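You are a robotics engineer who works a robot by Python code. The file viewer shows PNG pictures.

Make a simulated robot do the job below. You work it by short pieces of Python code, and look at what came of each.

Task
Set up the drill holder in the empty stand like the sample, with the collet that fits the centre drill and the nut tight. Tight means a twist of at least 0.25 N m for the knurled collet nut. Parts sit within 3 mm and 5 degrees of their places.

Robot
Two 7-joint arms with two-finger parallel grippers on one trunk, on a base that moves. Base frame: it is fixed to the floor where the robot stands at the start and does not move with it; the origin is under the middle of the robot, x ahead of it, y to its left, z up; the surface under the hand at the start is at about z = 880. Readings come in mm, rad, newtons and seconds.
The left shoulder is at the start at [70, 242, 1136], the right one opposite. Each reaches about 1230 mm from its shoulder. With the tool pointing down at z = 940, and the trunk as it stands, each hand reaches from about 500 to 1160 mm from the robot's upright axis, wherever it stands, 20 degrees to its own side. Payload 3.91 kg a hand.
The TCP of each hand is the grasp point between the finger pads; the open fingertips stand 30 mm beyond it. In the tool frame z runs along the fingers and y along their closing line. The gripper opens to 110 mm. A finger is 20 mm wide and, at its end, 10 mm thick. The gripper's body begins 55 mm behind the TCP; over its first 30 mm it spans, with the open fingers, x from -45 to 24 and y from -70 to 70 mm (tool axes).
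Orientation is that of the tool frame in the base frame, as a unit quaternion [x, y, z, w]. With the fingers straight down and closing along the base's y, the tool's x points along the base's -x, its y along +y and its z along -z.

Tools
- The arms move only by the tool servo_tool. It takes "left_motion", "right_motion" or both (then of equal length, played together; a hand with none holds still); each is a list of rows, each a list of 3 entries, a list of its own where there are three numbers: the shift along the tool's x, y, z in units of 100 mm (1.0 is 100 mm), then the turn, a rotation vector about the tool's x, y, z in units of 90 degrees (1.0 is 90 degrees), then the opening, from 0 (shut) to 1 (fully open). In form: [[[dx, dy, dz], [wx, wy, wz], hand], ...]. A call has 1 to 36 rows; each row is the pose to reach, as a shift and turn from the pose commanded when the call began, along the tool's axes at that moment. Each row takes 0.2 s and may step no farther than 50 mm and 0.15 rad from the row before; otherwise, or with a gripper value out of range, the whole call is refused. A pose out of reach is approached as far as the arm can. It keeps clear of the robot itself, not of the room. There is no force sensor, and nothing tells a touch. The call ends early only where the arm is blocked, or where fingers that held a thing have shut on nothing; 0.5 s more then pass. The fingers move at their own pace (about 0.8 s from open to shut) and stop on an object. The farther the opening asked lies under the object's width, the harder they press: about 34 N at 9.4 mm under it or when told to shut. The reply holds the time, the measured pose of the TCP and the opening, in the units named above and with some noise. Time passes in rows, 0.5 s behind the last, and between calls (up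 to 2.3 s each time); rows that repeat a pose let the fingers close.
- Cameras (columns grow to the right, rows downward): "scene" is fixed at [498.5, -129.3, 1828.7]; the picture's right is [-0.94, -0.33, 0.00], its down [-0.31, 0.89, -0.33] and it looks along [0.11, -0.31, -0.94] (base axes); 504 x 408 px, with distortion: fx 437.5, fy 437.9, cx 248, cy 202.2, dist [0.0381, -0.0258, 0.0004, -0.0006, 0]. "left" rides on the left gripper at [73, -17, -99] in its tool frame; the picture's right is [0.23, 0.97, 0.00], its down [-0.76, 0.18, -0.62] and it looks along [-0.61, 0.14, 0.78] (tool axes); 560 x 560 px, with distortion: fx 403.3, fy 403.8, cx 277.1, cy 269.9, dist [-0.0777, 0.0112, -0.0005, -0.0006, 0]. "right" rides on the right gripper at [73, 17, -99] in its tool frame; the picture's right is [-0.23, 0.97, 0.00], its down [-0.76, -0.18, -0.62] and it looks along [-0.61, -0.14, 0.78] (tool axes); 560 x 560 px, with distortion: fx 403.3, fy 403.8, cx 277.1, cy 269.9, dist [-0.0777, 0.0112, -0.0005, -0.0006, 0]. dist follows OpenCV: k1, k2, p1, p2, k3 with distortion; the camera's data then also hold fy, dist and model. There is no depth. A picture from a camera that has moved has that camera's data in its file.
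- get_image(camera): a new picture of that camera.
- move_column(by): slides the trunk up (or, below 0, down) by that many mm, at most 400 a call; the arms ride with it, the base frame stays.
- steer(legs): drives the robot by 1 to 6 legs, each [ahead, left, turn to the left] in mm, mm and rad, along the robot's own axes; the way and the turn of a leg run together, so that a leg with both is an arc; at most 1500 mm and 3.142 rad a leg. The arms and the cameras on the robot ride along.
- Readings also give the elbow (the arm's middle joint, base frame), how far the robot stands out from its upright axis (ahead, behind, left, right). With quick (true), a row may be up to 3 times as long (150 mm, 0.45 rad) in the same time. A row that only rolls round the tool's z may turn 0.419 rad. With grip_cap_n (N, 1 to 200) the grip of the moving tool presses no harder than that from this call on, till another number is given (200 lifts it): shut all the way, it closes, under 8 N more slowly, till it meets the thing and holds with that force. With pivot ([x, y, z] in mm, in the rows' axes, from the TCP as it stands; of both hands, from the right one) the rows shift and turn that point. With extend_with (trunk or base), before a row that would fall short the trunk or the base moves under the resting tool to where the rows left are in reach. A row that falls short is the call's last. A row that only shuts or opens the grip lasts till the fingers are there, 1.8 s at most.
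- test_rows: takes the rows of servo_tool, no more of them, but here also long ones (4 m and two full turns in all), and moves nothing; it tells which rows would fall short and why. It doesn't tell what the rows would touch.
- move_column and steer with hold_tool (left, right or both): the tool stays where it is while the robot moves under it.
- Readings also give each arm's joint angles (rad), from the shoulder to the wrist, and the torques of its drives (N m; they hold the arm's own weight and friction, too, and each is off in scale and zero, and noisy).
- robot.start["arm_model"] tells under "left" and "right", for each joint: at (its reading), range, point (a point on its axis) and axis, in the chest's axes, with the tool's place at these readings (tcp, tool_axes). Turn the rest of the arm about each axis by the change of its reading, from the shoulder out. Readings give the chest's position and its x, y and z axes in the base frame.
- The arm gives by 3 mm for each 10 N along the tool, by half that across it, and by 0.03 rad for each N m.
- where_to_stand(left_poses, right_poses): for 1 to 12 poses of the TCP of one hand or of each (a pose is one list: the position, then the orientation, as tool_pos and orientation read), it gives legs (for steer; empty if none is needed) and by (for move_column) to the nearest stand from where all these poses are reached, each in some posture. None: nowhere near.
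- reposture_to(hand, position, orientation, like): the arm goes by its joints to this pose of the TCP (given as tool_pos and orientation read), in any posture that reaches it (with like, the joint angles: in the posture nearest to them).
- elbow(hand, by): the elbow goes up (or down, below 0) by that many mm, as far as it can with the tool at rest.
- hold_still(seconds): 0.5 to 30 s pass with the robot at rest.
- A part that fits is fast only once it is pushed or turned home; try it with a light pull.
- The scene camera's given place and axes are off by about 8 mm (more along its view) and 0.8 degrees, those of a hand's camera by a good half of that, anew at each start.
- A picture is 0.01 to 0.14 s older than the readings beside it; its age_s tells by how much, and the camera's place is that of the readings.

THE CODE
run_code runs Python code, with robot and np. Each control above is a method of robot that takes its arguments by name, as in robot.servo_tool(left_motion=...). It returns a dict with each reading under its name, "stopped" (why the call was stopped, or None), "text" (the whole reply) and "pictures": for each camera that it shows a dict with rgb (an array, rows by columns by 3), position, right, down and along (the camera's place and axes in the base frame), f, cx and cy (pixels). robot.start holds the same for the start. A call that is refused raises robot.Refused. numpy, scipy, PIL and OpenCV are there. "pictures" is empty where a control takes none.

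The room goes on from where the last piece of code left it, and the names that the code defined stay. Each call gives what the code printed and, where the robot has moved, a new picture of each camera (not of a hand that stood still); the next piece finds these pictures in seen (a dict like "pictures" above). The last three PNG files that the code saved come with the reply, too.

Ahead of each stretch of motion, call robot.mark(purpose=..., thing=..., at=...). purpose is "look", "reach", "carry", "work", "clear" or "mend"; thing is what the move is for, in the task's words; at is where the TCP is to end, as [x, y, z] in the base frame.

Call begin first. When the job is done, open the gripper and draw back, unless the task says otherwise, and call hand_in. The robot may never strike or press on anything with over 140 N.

Request:
begin()

```text
The code runs in /workdir/runs/start0.
time: 0.0
left_tool_pos: [631.1, -114.8, 1209.6]
left_orientation: [-0.001, 1.0, 0.001, 0.0]
left_gripper_width: 110.1
left_joint angles: [1.754, 0.288, -1.255, 1.794, 1.829, -1.88, 1.576]
left_joint torques: [32.86, 0.35, 13.3, -2.83, -0.24, 0.66, -0.06]
left_elbow: [588.5, 361.1, 1244.7]
right_tool_pos: [493.9, -521.2, 1171.8]
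right_orientation: [0.0, 1.0, 0.0, -0.001]
right_gripper_width: 110.0
right_joint angles: [1.105, 1.529, -0.569, 2.185, -1.265, 2.011, -2.426]
right_joint torques: [14.72, 16.84, 14.49, -2.08, -0.02, -0.17, 0.13]
right_elbow: [120.6, -778.9, 1143.5]
trunk travel left (down, up): [-581.0, 359.0]
robot x, y, heading: [-1.3, -2.2, -0.001]
stands out: [702.0, 270.0, 436.0, 872.0]
chest position: [10.1, -4.5, 1135.2]
chest axes: [[1.0, 0.0, -0.0077], [0.0, 1.0, 0.0043], [0.0077, -0.0043, 1.0]]
at 0 s; pictures: scene, right, left
```

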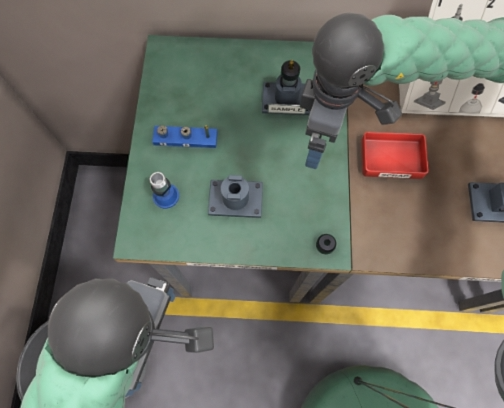

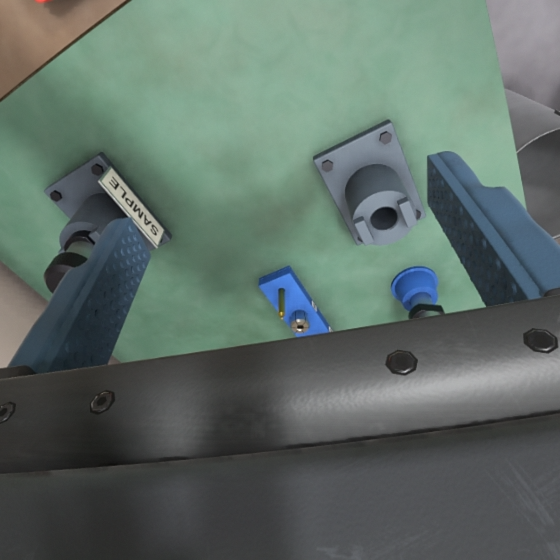

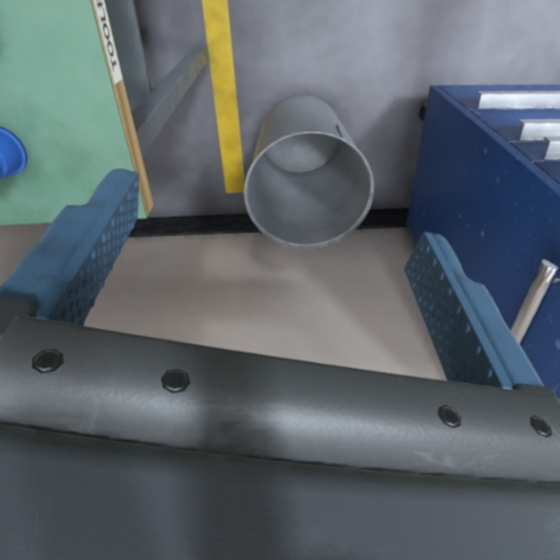

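```python
from PIL import Image
import cv2, json
P=robot.start['pictures']
print(robot.start.keys())
for k,v in P.items():
    print(k,{a:(b if a!='rgb' else b.shape) for a,b in v.items()})
print(robot.start['arm_model'])
def up(img,box,s,name):
    im=Image.fromarray(img).crop(box); im=im.resize((int(im.width*s),int(im.height*s)),Image.BICUBIC); im.save(name)
up(P['scene']['rgb'],(110,20,370,290),4,'a.png')
up(P['scene']['rgb'],(340,0,504,240),5,'b.png')
up(P['right']['rgb'],(0,90,480,380),2.5,'c.png')
```

```text
dict_keys(['stopped', 'text', 'time', 'left_tool_pos', 'left_orientation', 'left_gripper_width', 'left_joint angles', 'left_joint torques', 'left_elbow', 'right_tool_pos', 'right_orientation', 'right_gripper_width', 'right_joint angles', 'right_joint torques', 'right_elbow', 'trunk travel left (down, up)', 'robot x, y, heading', 'stands out', 'chest position', 'chest axes', 'pictures', 'arm_model'])
scene {'position': array([ 498.5, -129.3, 1828.7]), 'right': array([-0.943 , -0.3328,  0.    ]), 'down': array([-0.3143,  0.8908, -0.328 ]), 'along': array([ 0.1092, -0.3093, -0.9447]), 'f': 437.5, 'cx': 248.0, 'cy': 202.2, 'fy': 437.9, 'dist': array([ 0.0381, -0.0258,  0.0004, -0.0006,  0.    ]), 'model': 'radial', 'age_s': 0.123, 'rgb': (408, 504, 3)}
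right {'position': array([ 419.5, -503.6, 1269.7]), 'right': array([ 2.281e-01,  9.737e-01, -7.000e-04]), 'down': array([ 0.7622, -0.1781,  0.6224]), 'along': array([ 0.6059, -0.1426, -0.7827]), 'f': 403.3, 'cx': 277.1, 'cy': 269.9, 'fy': 403.8, 'dist': array([-0.0777,  0.0112, -0.0005, -0.0006,  0.    ]), 'model': 'radial', 'age_s': 0.032, 'rgb': (560, 560, 3)}
left {'position': array([ 558.4, -132.8, 1308.6]), 'right': array([-0.2265,  0.974 ,  0.0016]), 'down': array([0.763 , 0.1764, 0.6219]), 'along': array([ 0.6055,  0.142 , -0.783 ]), 'f': 403.3, 'cx': 277.1, 'cy': 269.9, 'fy': 403.8, 'dist': array([-0.0777,  0.0112, -0.0005, -0.0006,  0.    ]), 'model': 'radial', 'age_s': 0.044, 'rgb': (560, 560, 3)}
{'left': {'at': [1.7544, 0.2878, -1.25489, 1.7942, 1.82893, -1.87955, 1.57586], 'range': [[-1.15192, 2.96706], [-0.40143, 2.56563], [-2.56563, 2.56563], [0.03491, 2.51327], [-2.86234, 2.86234], [-2.00713, 2.00713], [-3.00197, 3.00197]], 'point': [[61.2, 160.7, 0.5], [61.2, 247.3, 0.2], [214.0, 293.5, 29.6], [578.0, 367.5, 111.5], [612.5, 218.5, 170.7], [609.7, -104.1, 276.4], [610.5, -104.5, 221.4]], 'axis': [[0.0, -1.0, 0.0043], [-0.1902, 0.0042, 0.9817], [-0.9414, -0.2846, -0.1812], [0.2674, -0.3018, -0.9151], [0.008, 0.9503, -0.3111], [-0.9999, 0.0037, -0.0145], [-0.0145, 0.0077, 0.9999]], 'slides': [False, False, False, False, False, False, False], 'tcp': [612.5, -105.6, 86.4], 'tool_axes': [[-0.9999, -0.0013, -0.0145], [-0.0012, 1.0, -0.0077], [0.0145, -0.0077, -0.9999]]}, 'right': {'at': [1.10444, 1.52821, -0.56915, 2.18568, -1.26519, 2.01044, -2.42636], 'range': [[-1.15192, 2.96706], [-0.40143, 2.56563], [-2.56563, 2.56563], [0.03491, 2.51327], [-2.86234, 2.86234], [-2.00713, 2.00713], [-3.00197, 3.00197]], 'point': [[61.2, -151.0, 1.9], [61.2, -237.7, 2.2], [67.4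, -399.8, -0.1], [113.6, -777.1, 13.5], [241.2, -711.5, 92.9], [471.0, -508.8, 239.1], [471.8, -509.3, 184.1]], 'axis': [[0.0, -1.0, 0.0043], [-0.4427, -0.0038, -0.8967], [0.0381, -0.9992, -0.0146], [-0.5161, -0.0322, 0.8559], [0.6769, 0.5969, 0.4306], [-0.6558, 0.7548, -0.0155], [0.0144, -0.008, -0.9999]], 'slides': [False, False, False, False, False, False, False], 'tcp': [473.7, -510.4, 49.1], 'tool_axes': [[-0.9999, -0.0002, -0.0144], [0.0, 1.0, -0.008], [0.0144, -0.008, -0.9999]]}}
at 0 s; pictures: a.png, b.png, c.png
```

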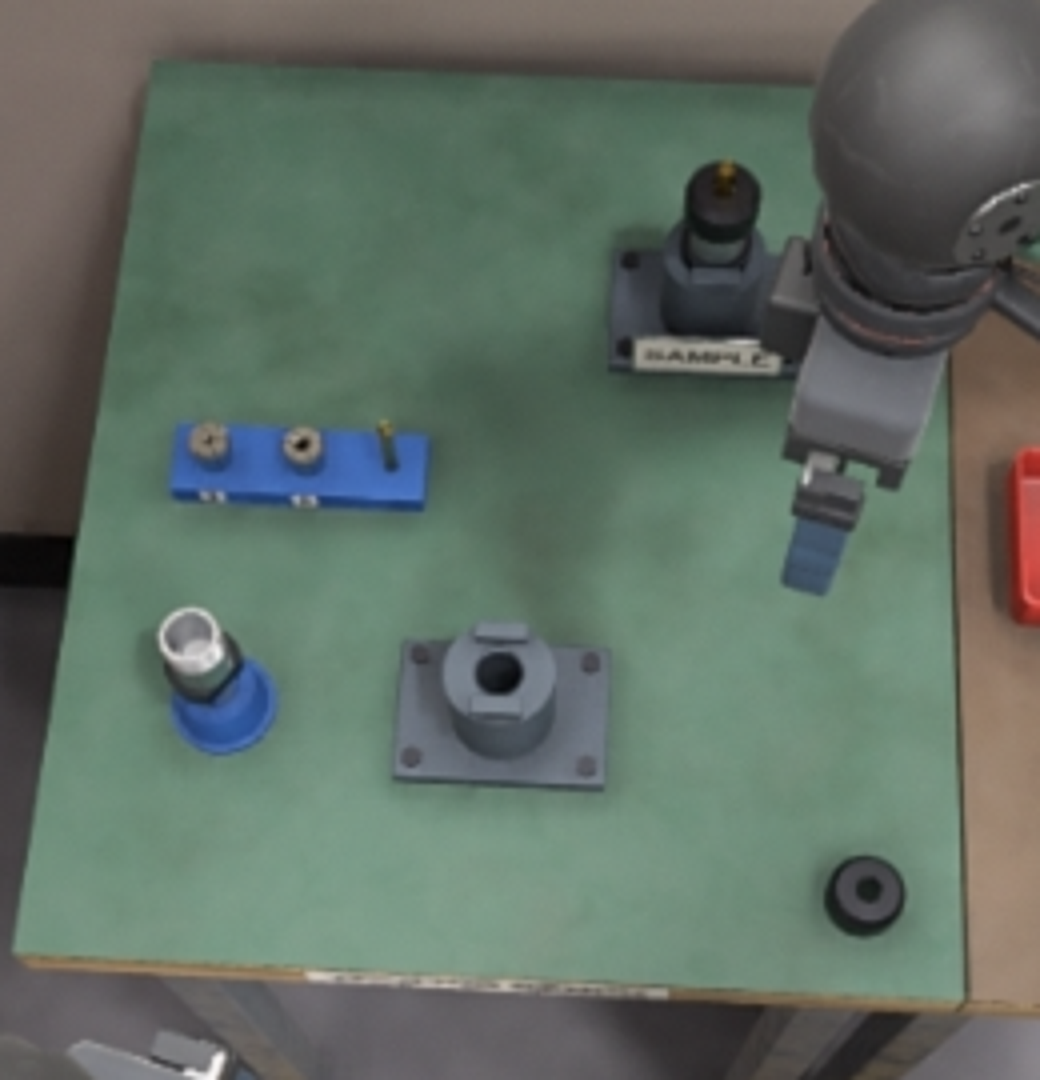

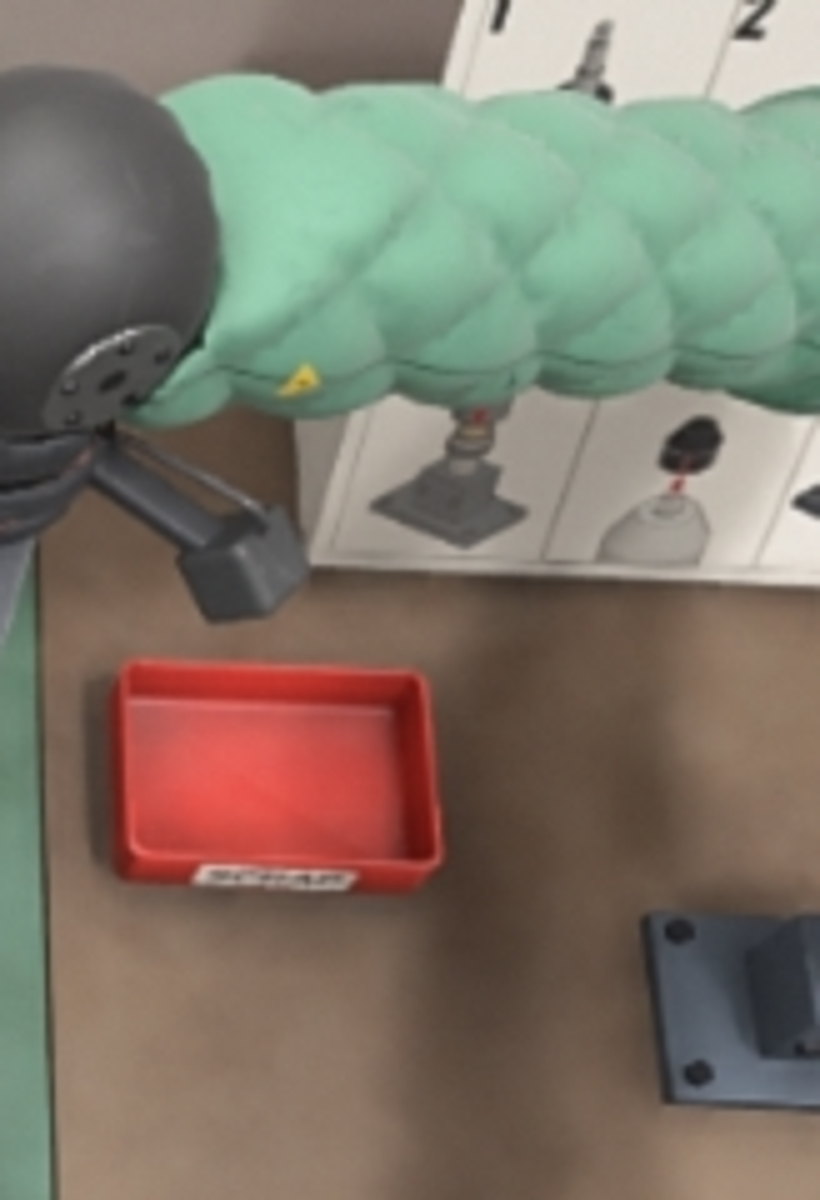

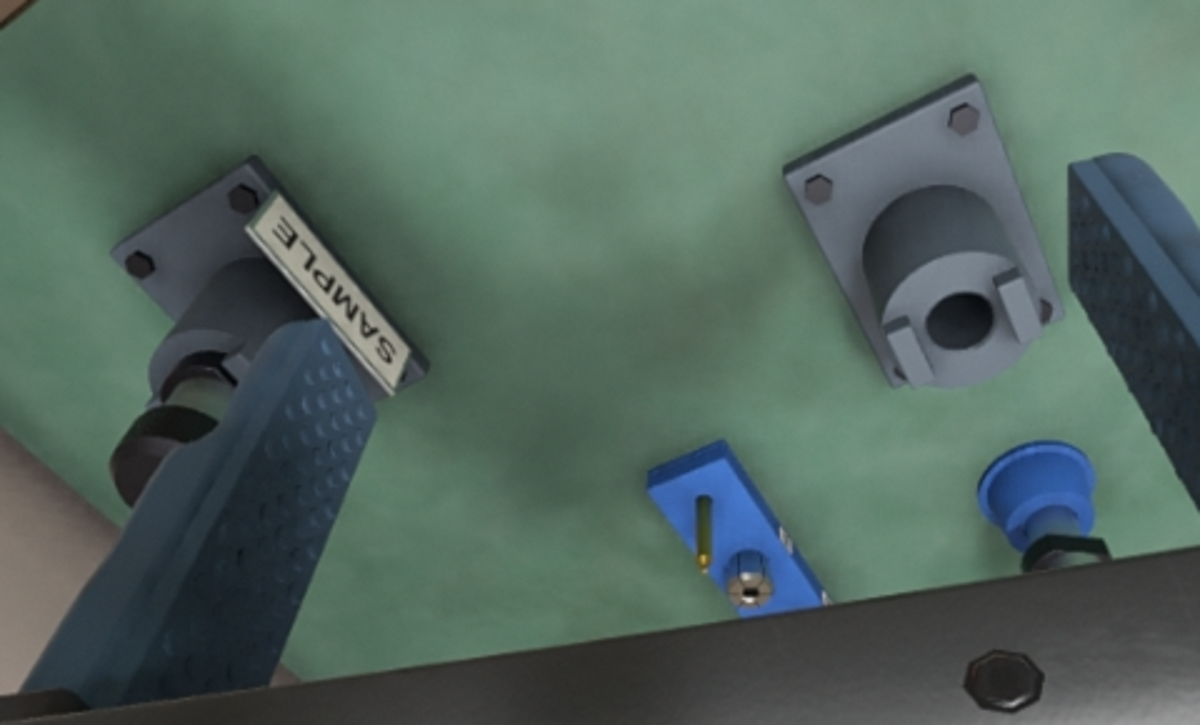

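```python
from scipy.spatial.transform import Rotation as Rot
from scipy.optimize import least_squares
np.set_printoptions(precision=2,suppress=True,linewidth=160)
def Kof(c): return np.array([[c['f'],0,c['cx']],[0,c['fy'],c['cy']],[0,0,1.]])
def Rof(c):
    M=np.stack([c['right'],c['down'],c['along']],1); u,s,vt=np.linalg.svd(M); return u@vt
def ray(c,uv):
    p=cv2.undistortPointsIter(np.array([[uv]],float),Kof(c),np.array(c['dist']),None,None,(3,50,1e-10))[0,0]
    d=Rof(c)@np.array([p[0],p[1],1.]); return np.array(c['position'],float),d/np.linalg.norm(d)
def onz(c,uv,z):
    o,d=ray(c,uv); return o+d*(z-o[2])/d[2]
def proj(c,X):
    X=np.atleast_2d(np.array(X,float)); Y=(X-c['position'])@Rof(c)
    return cv2.projectPoints(Y,np.zeros(3),np.zeros(3),Kof(c),np.array(c['dist']))[0][:,0]
def tri(*obs):
    A=np.zeros((3,3));b=np.zeros(3);rs=[]
    for c,uv in obs:
        o,d=ray(c,uv);M=np.eye(3)-np.outer(d,d);A+=M;b+=M@o;rs.append((o,M))
    X=np.linalg.solve(A,b); return X,[round(float(np.linalg.norm(M@(X-o))),2) for o,M in rs]
S0=P['scene'];R0=P['right']
sa=lambda x,y:(110+(x+.5)/4-.5,20+(y+.5)/4-.5)
rc=lambda x,y:((x+.5)/2.5-.5,90+(y+.5)/2.5-.5)
pairs={'hole':((499,673),(960,320)),'boltA':((591,662),(818,188)),'boltB':((587,766),(963,119)),'drilltip':((385,426),(704,570)),'drillbase':((392,466),(704,498)),'collet2':((302,443),(750,592)),'rackcorner':((431,436),(648,487)),'rackcorner2':((425,501),(726,456))}
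for k,(a,b) in pairs.items(): print(k,tri((S0,sa(*a)),(R0,rc(*b))))
for k,a,z in [('nut',(868,888),900),('holder top',(190,637),990),('holder base',(224,705),882),('collet1',(209,440),915),('sample',(724,195),1010),('c1',(155,62),880),('c2',(15,953),880),('c3',(963,1000),880)]:
    print(k,onz(S0,sa(*a),z))
```

```text
hole (array([ 643.28, -447.23,  926.95]), [1.49, 1.49])
boltA (array([ 603.67, -492.32,  867.32]), [0.98, 0.98])
boltB (array([ 585.1 , -429.93,  870.35]), [1.51, 1.51])
drilltip (array([ 760.64, -575.52,  920.23]), [4.07, 4.07])
drillbase (array([ 761.71, -576.18,  866.62]), [3.09, 3.09])
collet2 (array([ 811.73, -561.86,  891.  ]), [3.63, 3.63])
rackcorner (array([ 745.75, -602.43,  868.95]), [3.1, 3.1])
rackcorner2 (array([ 733.18, -558.53,  870.86]), [2.89, 2.89])
nut [ 414.28 -404.77  900.  ]
holder top [ 789.2  -389.53  990.  ]
holder base [ 791.58 -390.78  882.  ]
collet1 [ 853.84 -530.8   915.  ]
sample [ 608.32 -723.43 1010.  ]
c1 [1009.27 -790.66  880.  ]
c2 [ 843.15 -220.34  880.  ]
c3 [ 346.71 -367.86  880.  ]
at 0 s; pictures: none, as the robot has not moved
```

```python
def grab(cam,n=6):
    L=[robot.get_image(camera=cam) for i in range(n)]
    cs=[r['pictures'][cam] for r in L]
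    c=dict(cs[-1]); c['rgb']=np.clip(np.mean([x['rgb'].astype(float) for x in cs],0)+.5,0,255).astype(np.uint8)
    for k in ['position','right','down','along']: c[k]=np.mean([x[k] for x in cs],0)
    c['raw']=L
    return c
r=robot.get_image(camera='right'); print(r['text']); print(r.keys())
S0=grab('scene',10); R0=grab('right',8)
print([x['pictures']['right']['position'] for x in R0['raw']])
def up(img,box,s,name,g=1.0):
    im=Image.fromarray((255*(img/255.)**g).astype(np.uint8)).crop(box); im=im.resize((int(im.width*s),int(im.height*s)),Image.LANCZOS); im.save(name); return im
up(S0['rgb'],(140,115,270,225),9,'a.png',0.8)
up(S0['rgb'],(255,50,325,120),12,'b.png',0.7)
up(R0['rgb'],(240,150,460,340),5,'c.png',0.8)
```

```text
taken
dict_keys(['stopped', 'text', 'taken', 'pictures'])
[array([ 419.5, -503.6, 1269.7]), array([ 419.5, -503.6, 1269.7]), array([ 419.5, -503.6, 1269.7]), array([ 419.5, -503.6, 1269.7]), array([ 419.5, -503.6, 1269.7]), array([ 419.5, -503.6, 1269.7]), array([ 419.5, -503.6, 1269.7]), array([ 419.5, -503.6, 1269.7])]
at 0 s; pictures: a.png, b.png, c.png
```

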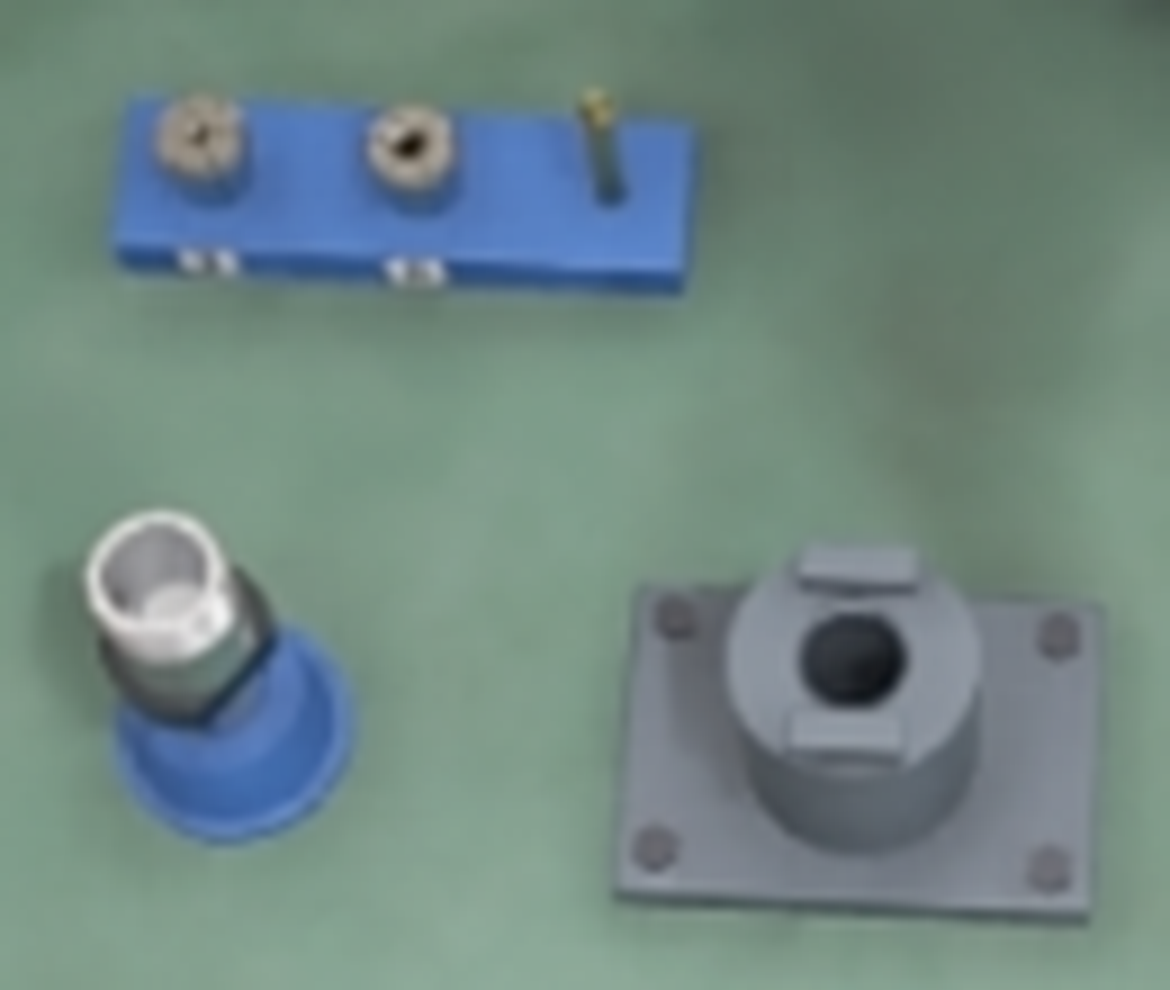

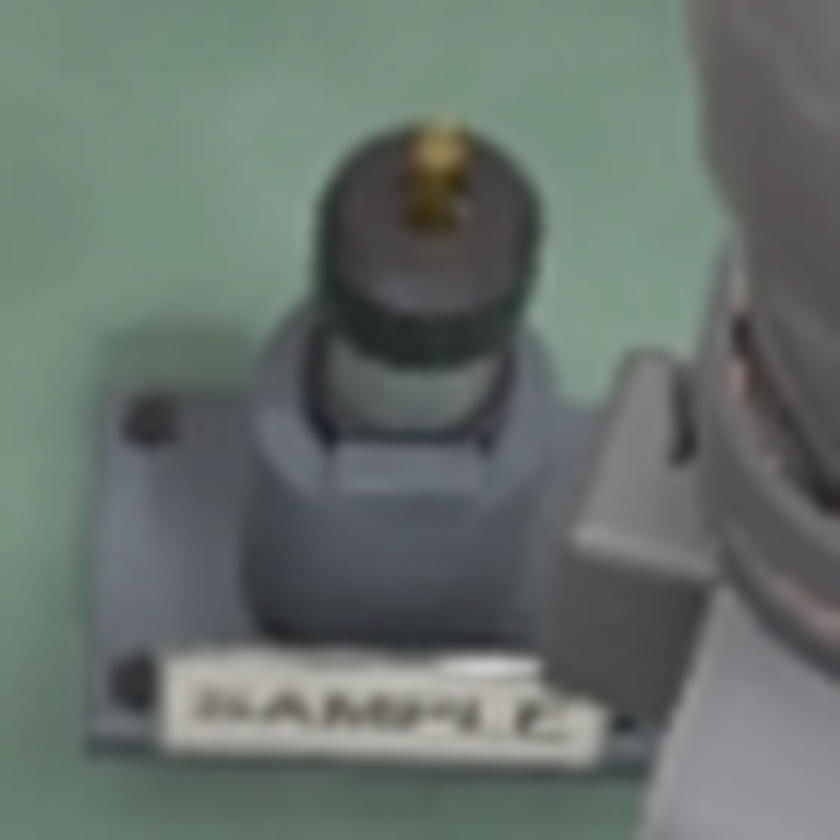

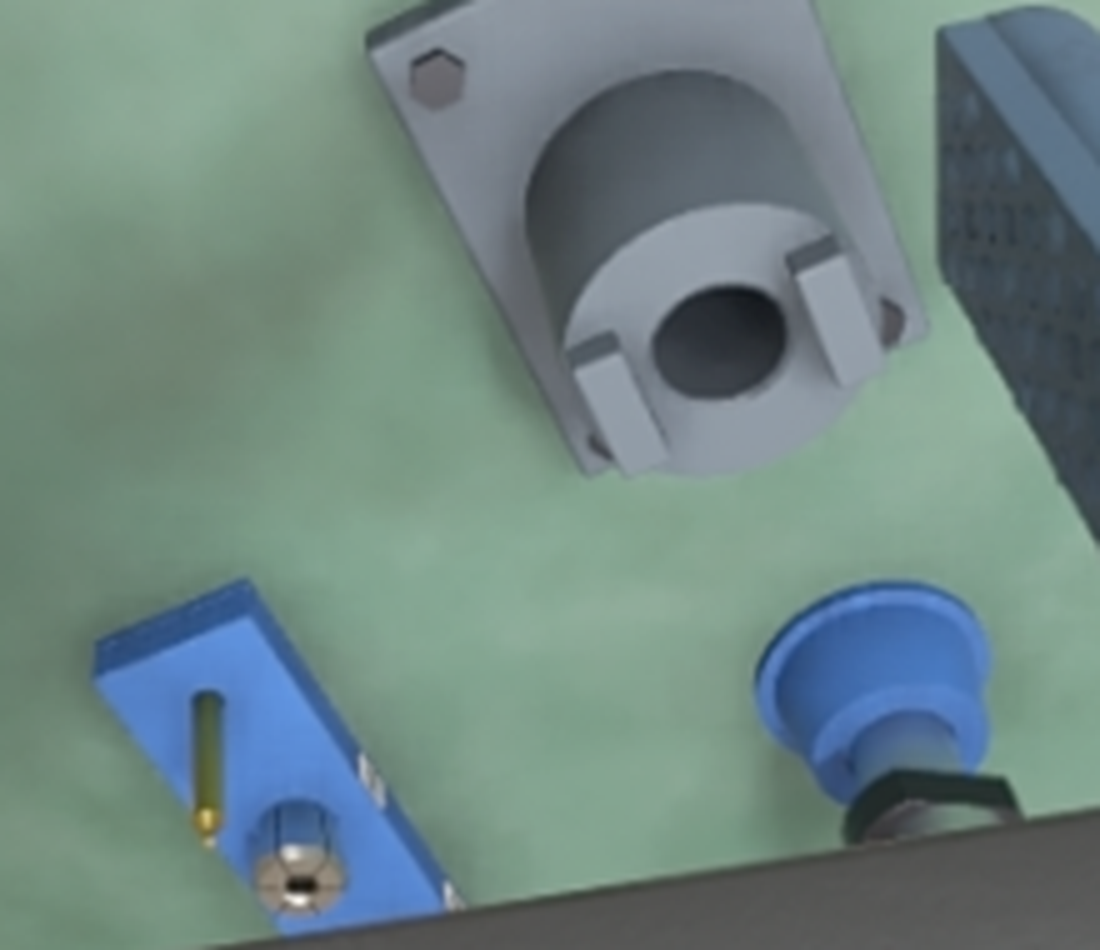

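```python
st=robot.start
def Ryaw(psi): return Rot.from_euler('z',psi,degrees=True)*Rot.from_quat([0,1,0,0])
def meas(r,h='right'): return np.array(r[h+'_tool_pos'],float),Rot.from_quat(r[h+'_orientation'])
p,Rm=meas(st)
print(st['right_orientation'],st['right_tool_pos'])
camT=Rm.inv().apply(R0['position']-p); camR=Rm.inv().as_matrix()@Rof(R0)
print(camT, camR.round(4))
for sy in (1,-1):
    for x in (10,-10):
        print(sy,x,proj(R0,p+Rm.apply([x,55*sy,30])))
up(R0['rgb'],(400,130,560,320),6,'a.png',0.7)
up(R0['rgb'],(0,200,170,390),6,'b.png',0.7)
s9=lambda x,y:(140+(x+.5)/9-.5,115+(y+.5)/9-.5)
r5=lambda x,y:(240+(x+.5)/5-.5,150+(y+.5)/5-.5)
for z in (915,925):
  print([onz(S0,s9(*a),z) for a in [(205,727),(277,640),(243,572),(112,690)]])
  print([onz(R0,r5(*a),z) for a in [(845,812),(885,768),(1005,778)]])
print(tri((S0,s9(235,730)),(R0,r5(872,672))))
```

```text
[0.0, 1.0, 0.0, -0.001] [493.9, -521.2, 1171.8]
[ 74.6   17.6  -97.75] [[-0.23 -0.76 -0.61]
 [ 0.97 -0.18 -0.14]
 [ 0.   -0.62  0.78]]
1 10 [[428.77 159.4 ]]
1 -10 [[429.15 209.78]]
-1 10 [[127.82 222.76]]
-1 -10 [[149.84 263.91]]
[array([ 788.73, -380.42,  915.  ]), array([ 780.94, -407.56,  915.  ]), array([ 795.99, -421.56,  915.  ]), array([ 814.17, -381.76,  915.  ])]
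[array([ 795.9 , -424.83,  915.  ]), array([ 783.  , -414.82,  915.  ]), array([ 793.48, -385.62,  915.  ])]
[array([ 785.55, -377.67,  925.  ]), array([ 777.85, -404.51,  925.  ]), array([ 792.73, -418.36,  925.  ]), array([ 810.71, -379.  ,  925.  ])]
[array([ 785.29, -427.05,  925.  ]), array([ 772.75, -417.32,  925.  ]), array([ 782.94, -388.94,  925.  ])]
(array([ 801.97, -401.11,  856.8 ]), [3.49, 3.49])
at 0 s; pictures: a.png, b.png
```

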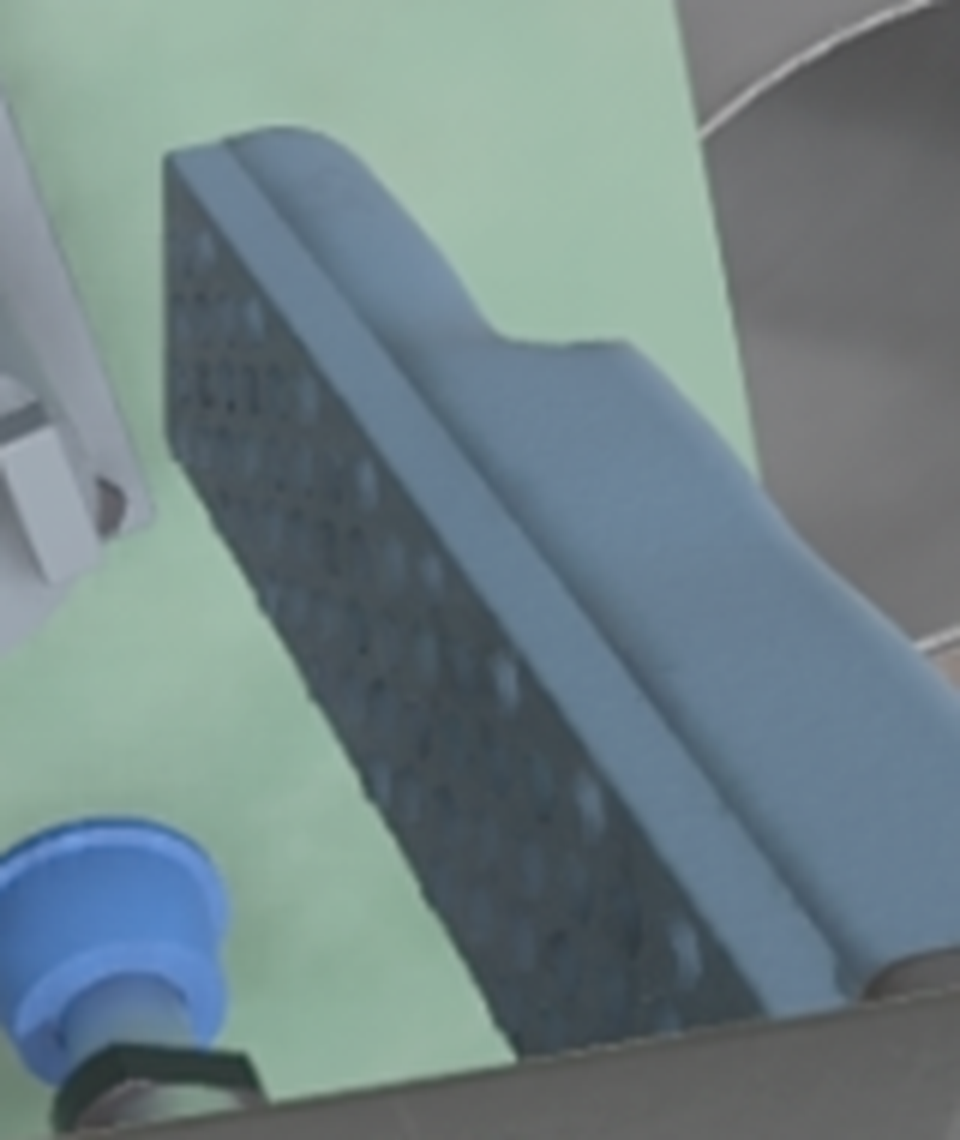

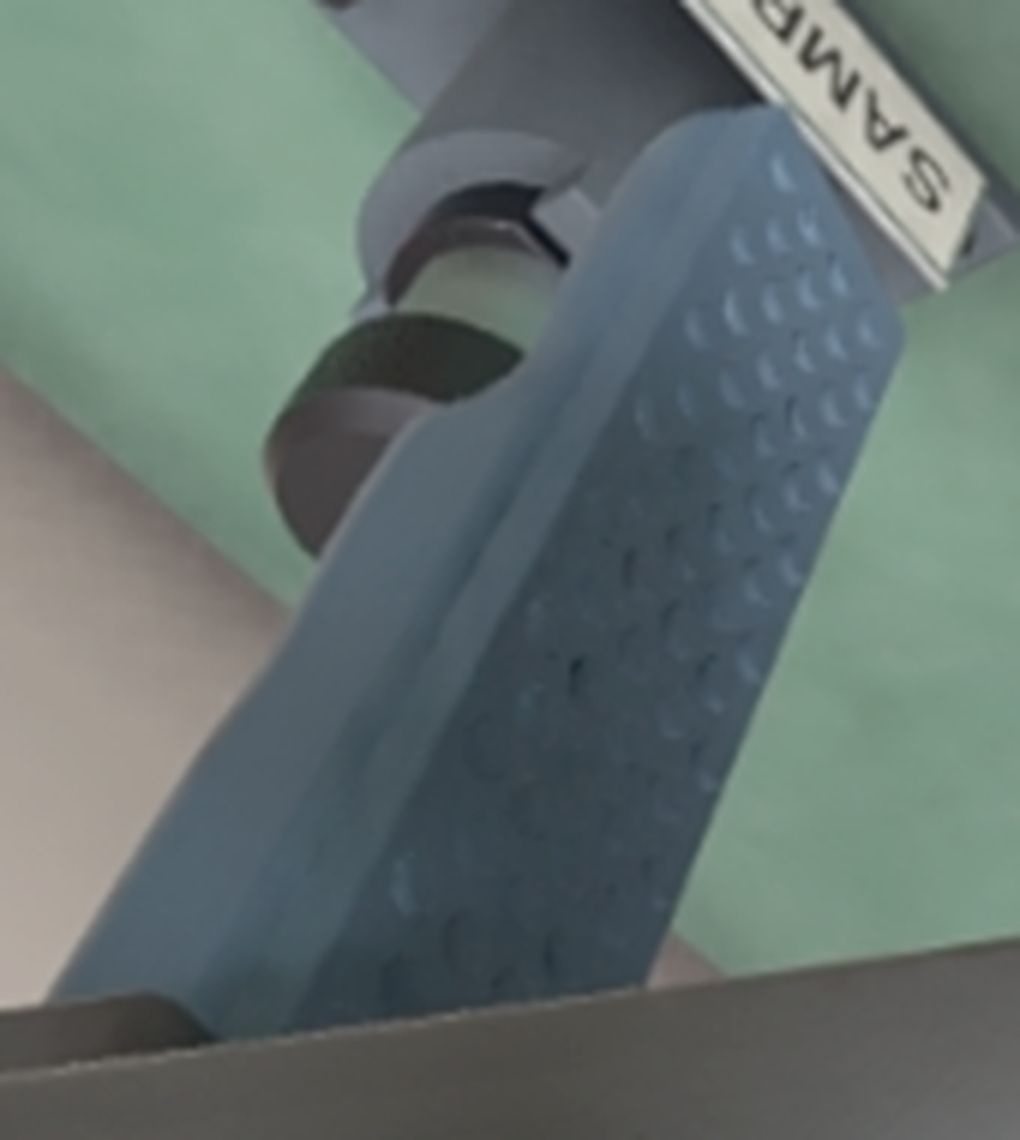

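```python
cmd={'p':np.array(st['right_tool_pos'],float),'R':Ryaw(0),'g':110.,'psi':0.}
LOG=[]
def rows_from(poses):
    p0,R0_=cmd['p'],cmd['R']; rows=[]
    for p,R,g in poses:
        rows.append([list(map(float,R0_.inv().apply(np.array(p,float)-p0)/100)),list(map(float,(R0_.inv()*R).as_rotvec()/(np.pi/2))),float(np.clip(g/110,0,1))])
    return rows
def report(r):
    p,R=meas(r); e=(R*cmd['R'].inv()).as_rotvec(degrees=True)
    print('t',r['time'],'stop',r['stopped'],'pos',p,'cmd',cmd['p'],'d',p-cmd['p'],'rot err',e,'w',r['right_gripper_width'])
    print('  q',r['right_joint angles'],'tau',r['right_joint torques'],'base',r['robot x, y, heading'],'chest',r['chest position'])
def play(poses,psi=None,**kw):
    r=robot.servo_tool(right_motion=rows_from(poses),**kw)
    cmd['p']=np.array(poses[-1][0],float);cmd['R']=poses[-1][1];cmd['g']=poses[-1][2]
    if psi is not None: cmd['psi']=psi
    LOG.append((dict(cmd),r)); report(r)
    if r['stopped']: print(r['text'])
    return r
def ease(n):
    t=np.arange(1,n+1)/n; return 0.5-0.5*np.cos(np.pi*t)
def line(p,psi=None,g=None,n=None,v=40.):
    p=np.array(p,float); psi=cmd['psi'] if psi is None else psi; g=cmd['g'] if g is None else g
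    if n is None: n=int(max(2,np.ceil(1.57*np.linalg.norm(p-cmd['p'])/v),np.ceil(1.57*abs(psi-cmd['psi'])/8.3)))
    return [(cmd['p']+s*(p-cmd['p']),Ryaw(cmd['psi']+s*(psi-cmd['psi'])),g) for s in ease(n)],psi
def go(p,psi=None,g=None,n=None,v=40.,**kw):
    poses,psi=line(p,psi,g,n,v); return play(poses,psi,**kw)
V={}
def snap(name,n=5):
    c=grab('right',n); c.pop('raw'); c['cmd']=dict(cmd); c['r']={k:v for k,v in LOG[-1][1].items() if k!='pictures'}; V[name]=c
    p,R=meas(c['r']); print(name,'camT(meas)',R.inv().apply(c['position']-p),'camT(cmd)',cmd['R'].inv().apply(c['position']-cmd['p'])); return c
R0['cmd']=dict(cmd);R0['r']=st;V['v0']=R0
print(robot.test_rows(right_motion=rows_from([([690,-425,1100],Ryaw(-4),70),([800,-400,1030],Ryaw(-10),70),([800,-400,970],Ryaw(-10),70),([643,-447,1080],Ryaw(-65),70)]))['text'])
robot.mark(purpose='reach',thing='drill holder',at=[800,-400,970])
r=go([690,-425,1100],psi=-4,g=76)
c=snap('v1'); up(c['rgb'],(0,0,560,400),2.2,'a.png',0.8)
```

```text
every row is in reach
t 3.1 stop None pos [ 686.2 -423.3 1102.1] cmd [ 690. -425. 1100.] d [-3.8  1.7  2.1] rot err [-0.11  0.12  0.33] w 76.0
  q [1.508, 1.162, -1.168, 1.939, -1.478, 1.901, -2.292] tau [30.39, 2.58, 16.92, 0.38, -0.02, -0.11, 0.08] base [-1.3, -2.2, -0.001] chest [10.4, -3.8, 1134.6]
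v1 camT(meas) [ 71.93  16.94 -96.8 ] camT(cmd) [ 75.75  18.16 -99.  ]
at 3 s; pictures: scene, right, a.png
```

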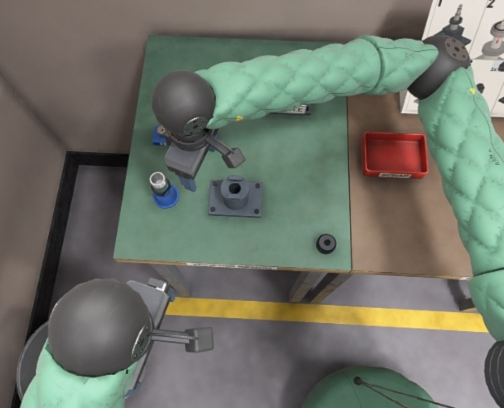

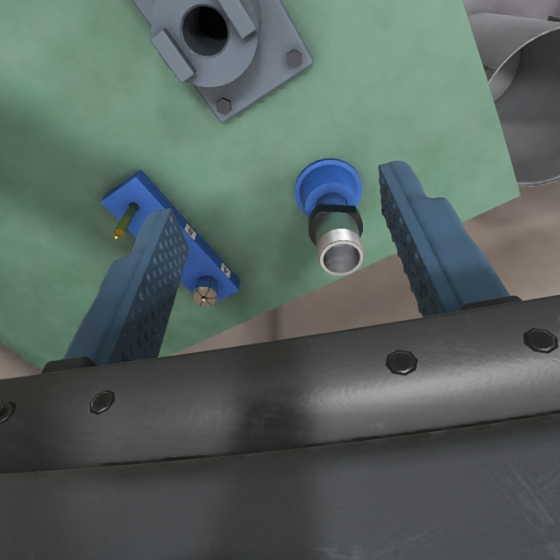

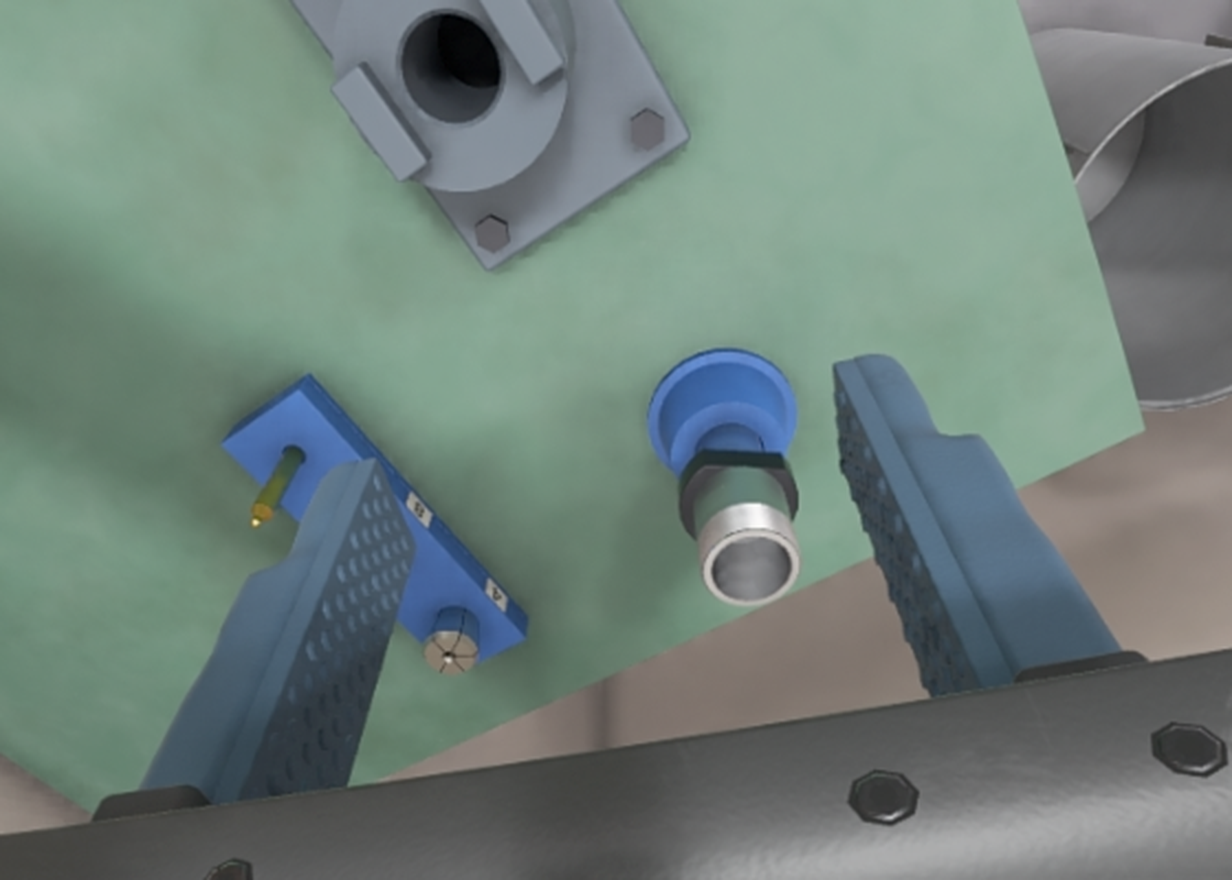

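```python
print(r['pictures'].keys(), [x['position'] for x in (V['v1'],seen['right'])], r['pictures']['right']['position'] if 'right' in r['pictures'] else None)
from PIL import ImageDraw
def zoom(c,box,s,name,g=0.8,pts=None,curves=None,grid=10):
    im=Image.fromarray((255*(c['rgb']/255.)**g).astype(np.uint8)).crop(box); im=im.resize((int(im.width*s),int(im.height*s)),Image.BICUBIC)
    d=ImageDraw.Draw(im); T=lambda u,v:((u-box[0]+.5)*s-.5,(v-box[1]+.5)*s-.5)
    if grid:
        for u in range(-(-box[0]//grid)*grid,box[2],grid):
            x=T(u,0)[0]; d.line([(x,0),(x,8)],fill='yellow'); d.text((x+2,8),str(u),fill='yellow')
        for v in range(-(-box[1]//grid)*grid,box[3],grid):
            y=T(0,v)[1]; d.line([(0,y),(8,y)],fill='yellow'); d.text((10,y-5),str(v),fill='yellow')
    for cv in (curves or []):
        for u,v in cv: x,y=T(u,v); d.ellipse([x-1,y-1,x+1,y+1],fill='red')
    for u,v in (pts if pts is not None else []):
        x,y=T(u,v); d.line([(x-5,y),(x+5,y)],fill='magenta'); d.line([(x,y-5),(x,y+5)],fill='magenta')
    im.save(name); return lambda x,y:(box[0]+(x+.5)/s-.5,box[1]+(y+.5)/s-.5)
za=zoom(V['v1'],(140,0,320,130),7,'a.png'); zb=zoom(V['v1'],(280,145,420,285),8,'b.png'); zc=zoom(V['v1'],(90,160,250,315),7,'c.png')
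```

```text
dict_keys([]) [array([ 615.7, -401.6, 1199. ]), array([ 615.7, -401.6, 1199. ])] None
at 3 s; pictures: a.png, b.png, c.png
```

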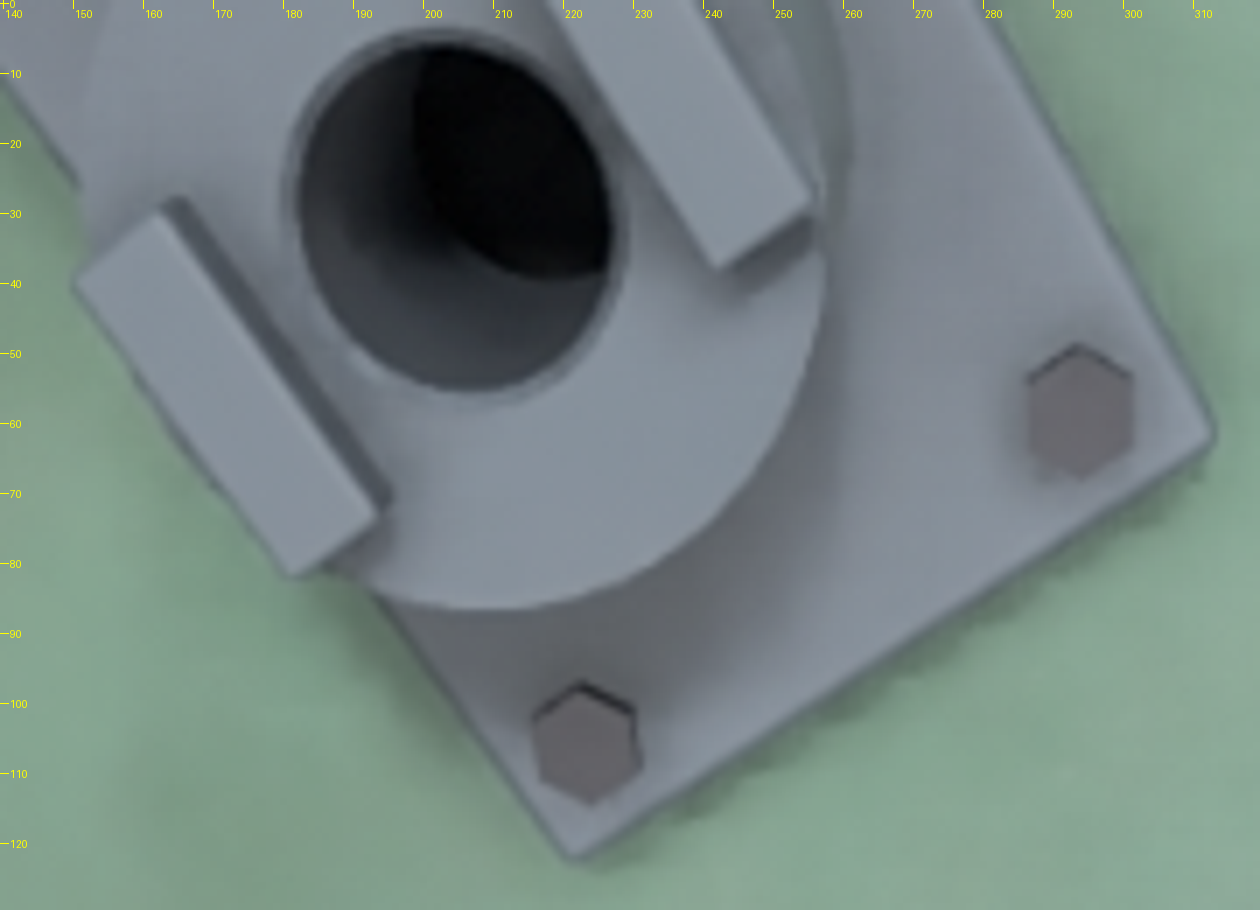

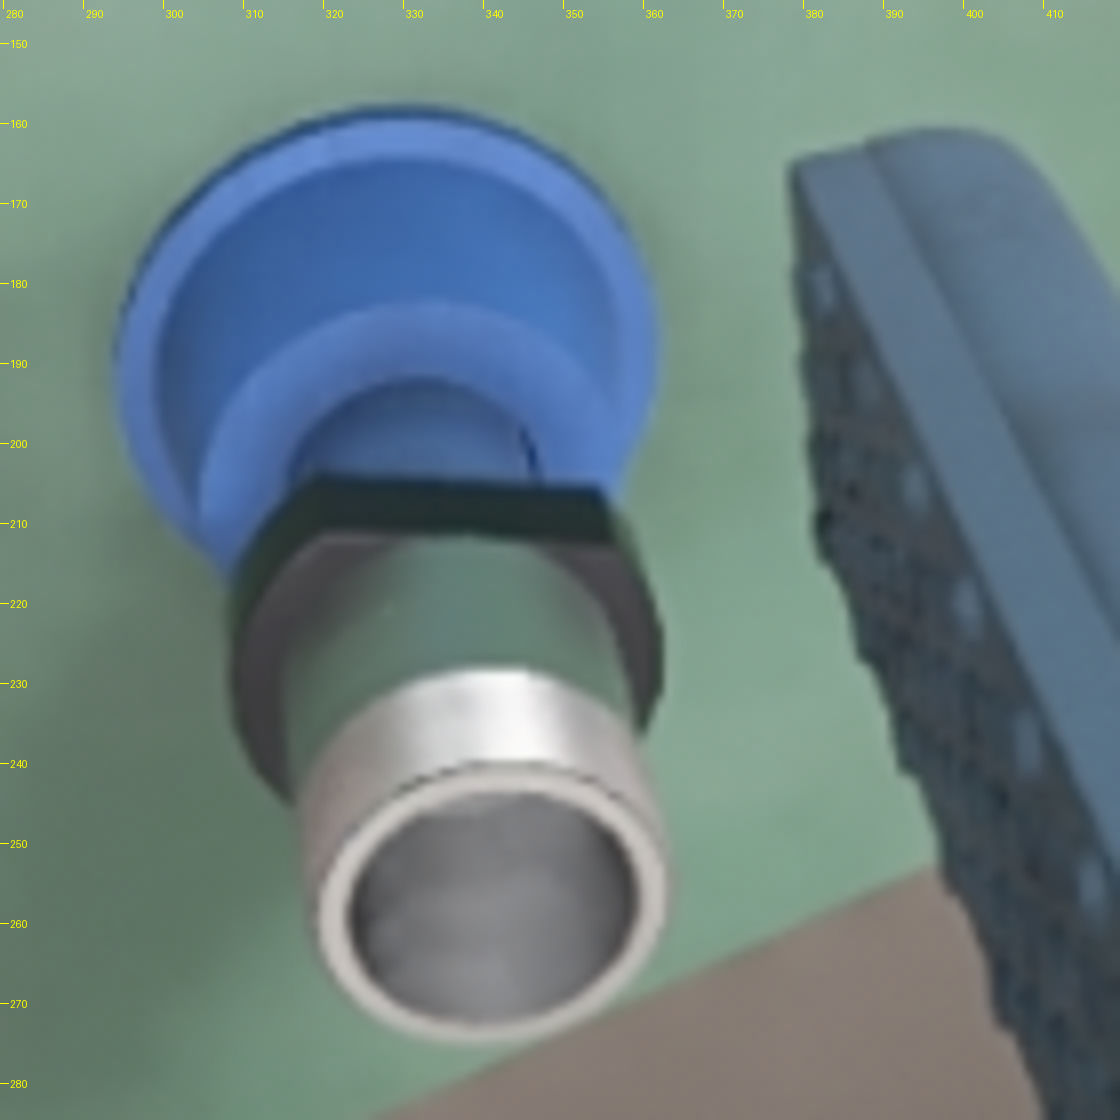

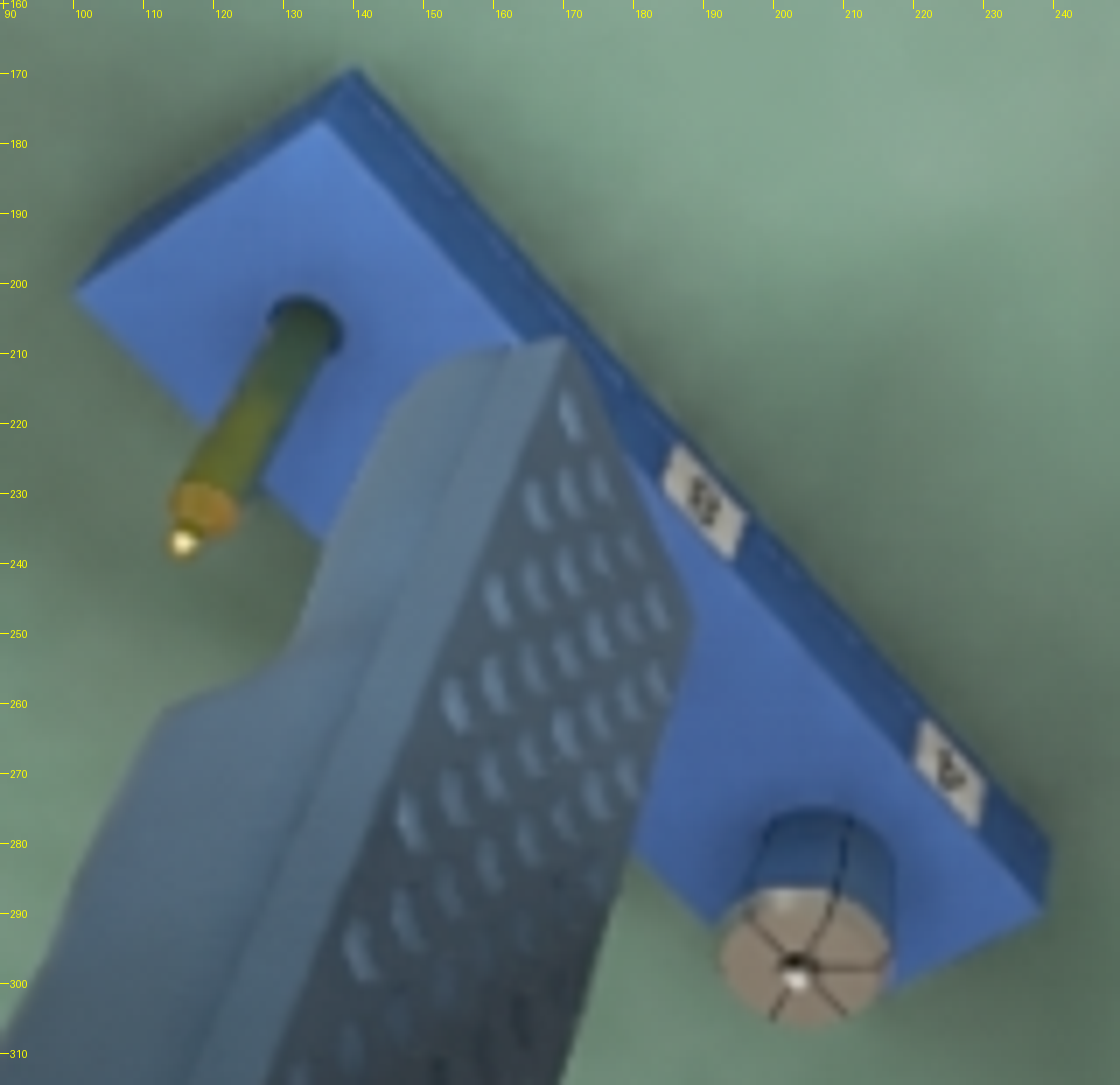

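```python
OBS={}  # (view, point) -> uv
def add(view,z,**k):
    for n,xy in k.items(): OBS[(view,n)]=z(*xy)
# lugs: A = far (-y) lug, B = near(+y) lug ; i/o inner/outer ; m/p = -x/+x end
add('v1',za,Aom=(73,285),Aim=(160,211),Aip=(377,516),Aop=(290,580),Bip=(721,268),Bop=(811,202),boltC=(588,749),boltD=(1081,415),plC=(574,862),plD=(1218,434))
add('v1',zc,rk1=(74,293),rk2=(321,120),rk2b=(355,66),rk3=(1043,912),dtip=(183,544),col4=(797,971),lab8=(704,501),lab4=(949,772))
FO={}
FO[('v1',1,1)]=zb(792,162); FO[('v1',-1,1)]=zc(566,337); FO[('v1',-1,-1)]=zc(695,620); FO[('v1',1,-1)]=zb(815,550)
FO[('v0',1,1)]=(400+166.5/6-.5,130+156.5/6-.5);FO[('v0',1,-1)]=(400+167.5/6-.5,130+447/6-.5);FO[('v0',-1,1)]=(785.5/6-.5,200+103.5/6-.5);FO[('v0',-1,-1)]=(907.5/6-.5,200+333/6-.5)
za=zoom(V['v0'],(300,110,440,255),8,'a.png'); zb=zoom(V['v0'],(250,255,350,345),11,'b.png'); zc=zoom(S0,(140,115,270,225),9,'c.png')
```

```text
at 3 s; pictures: a.png, b.png, c.png
```

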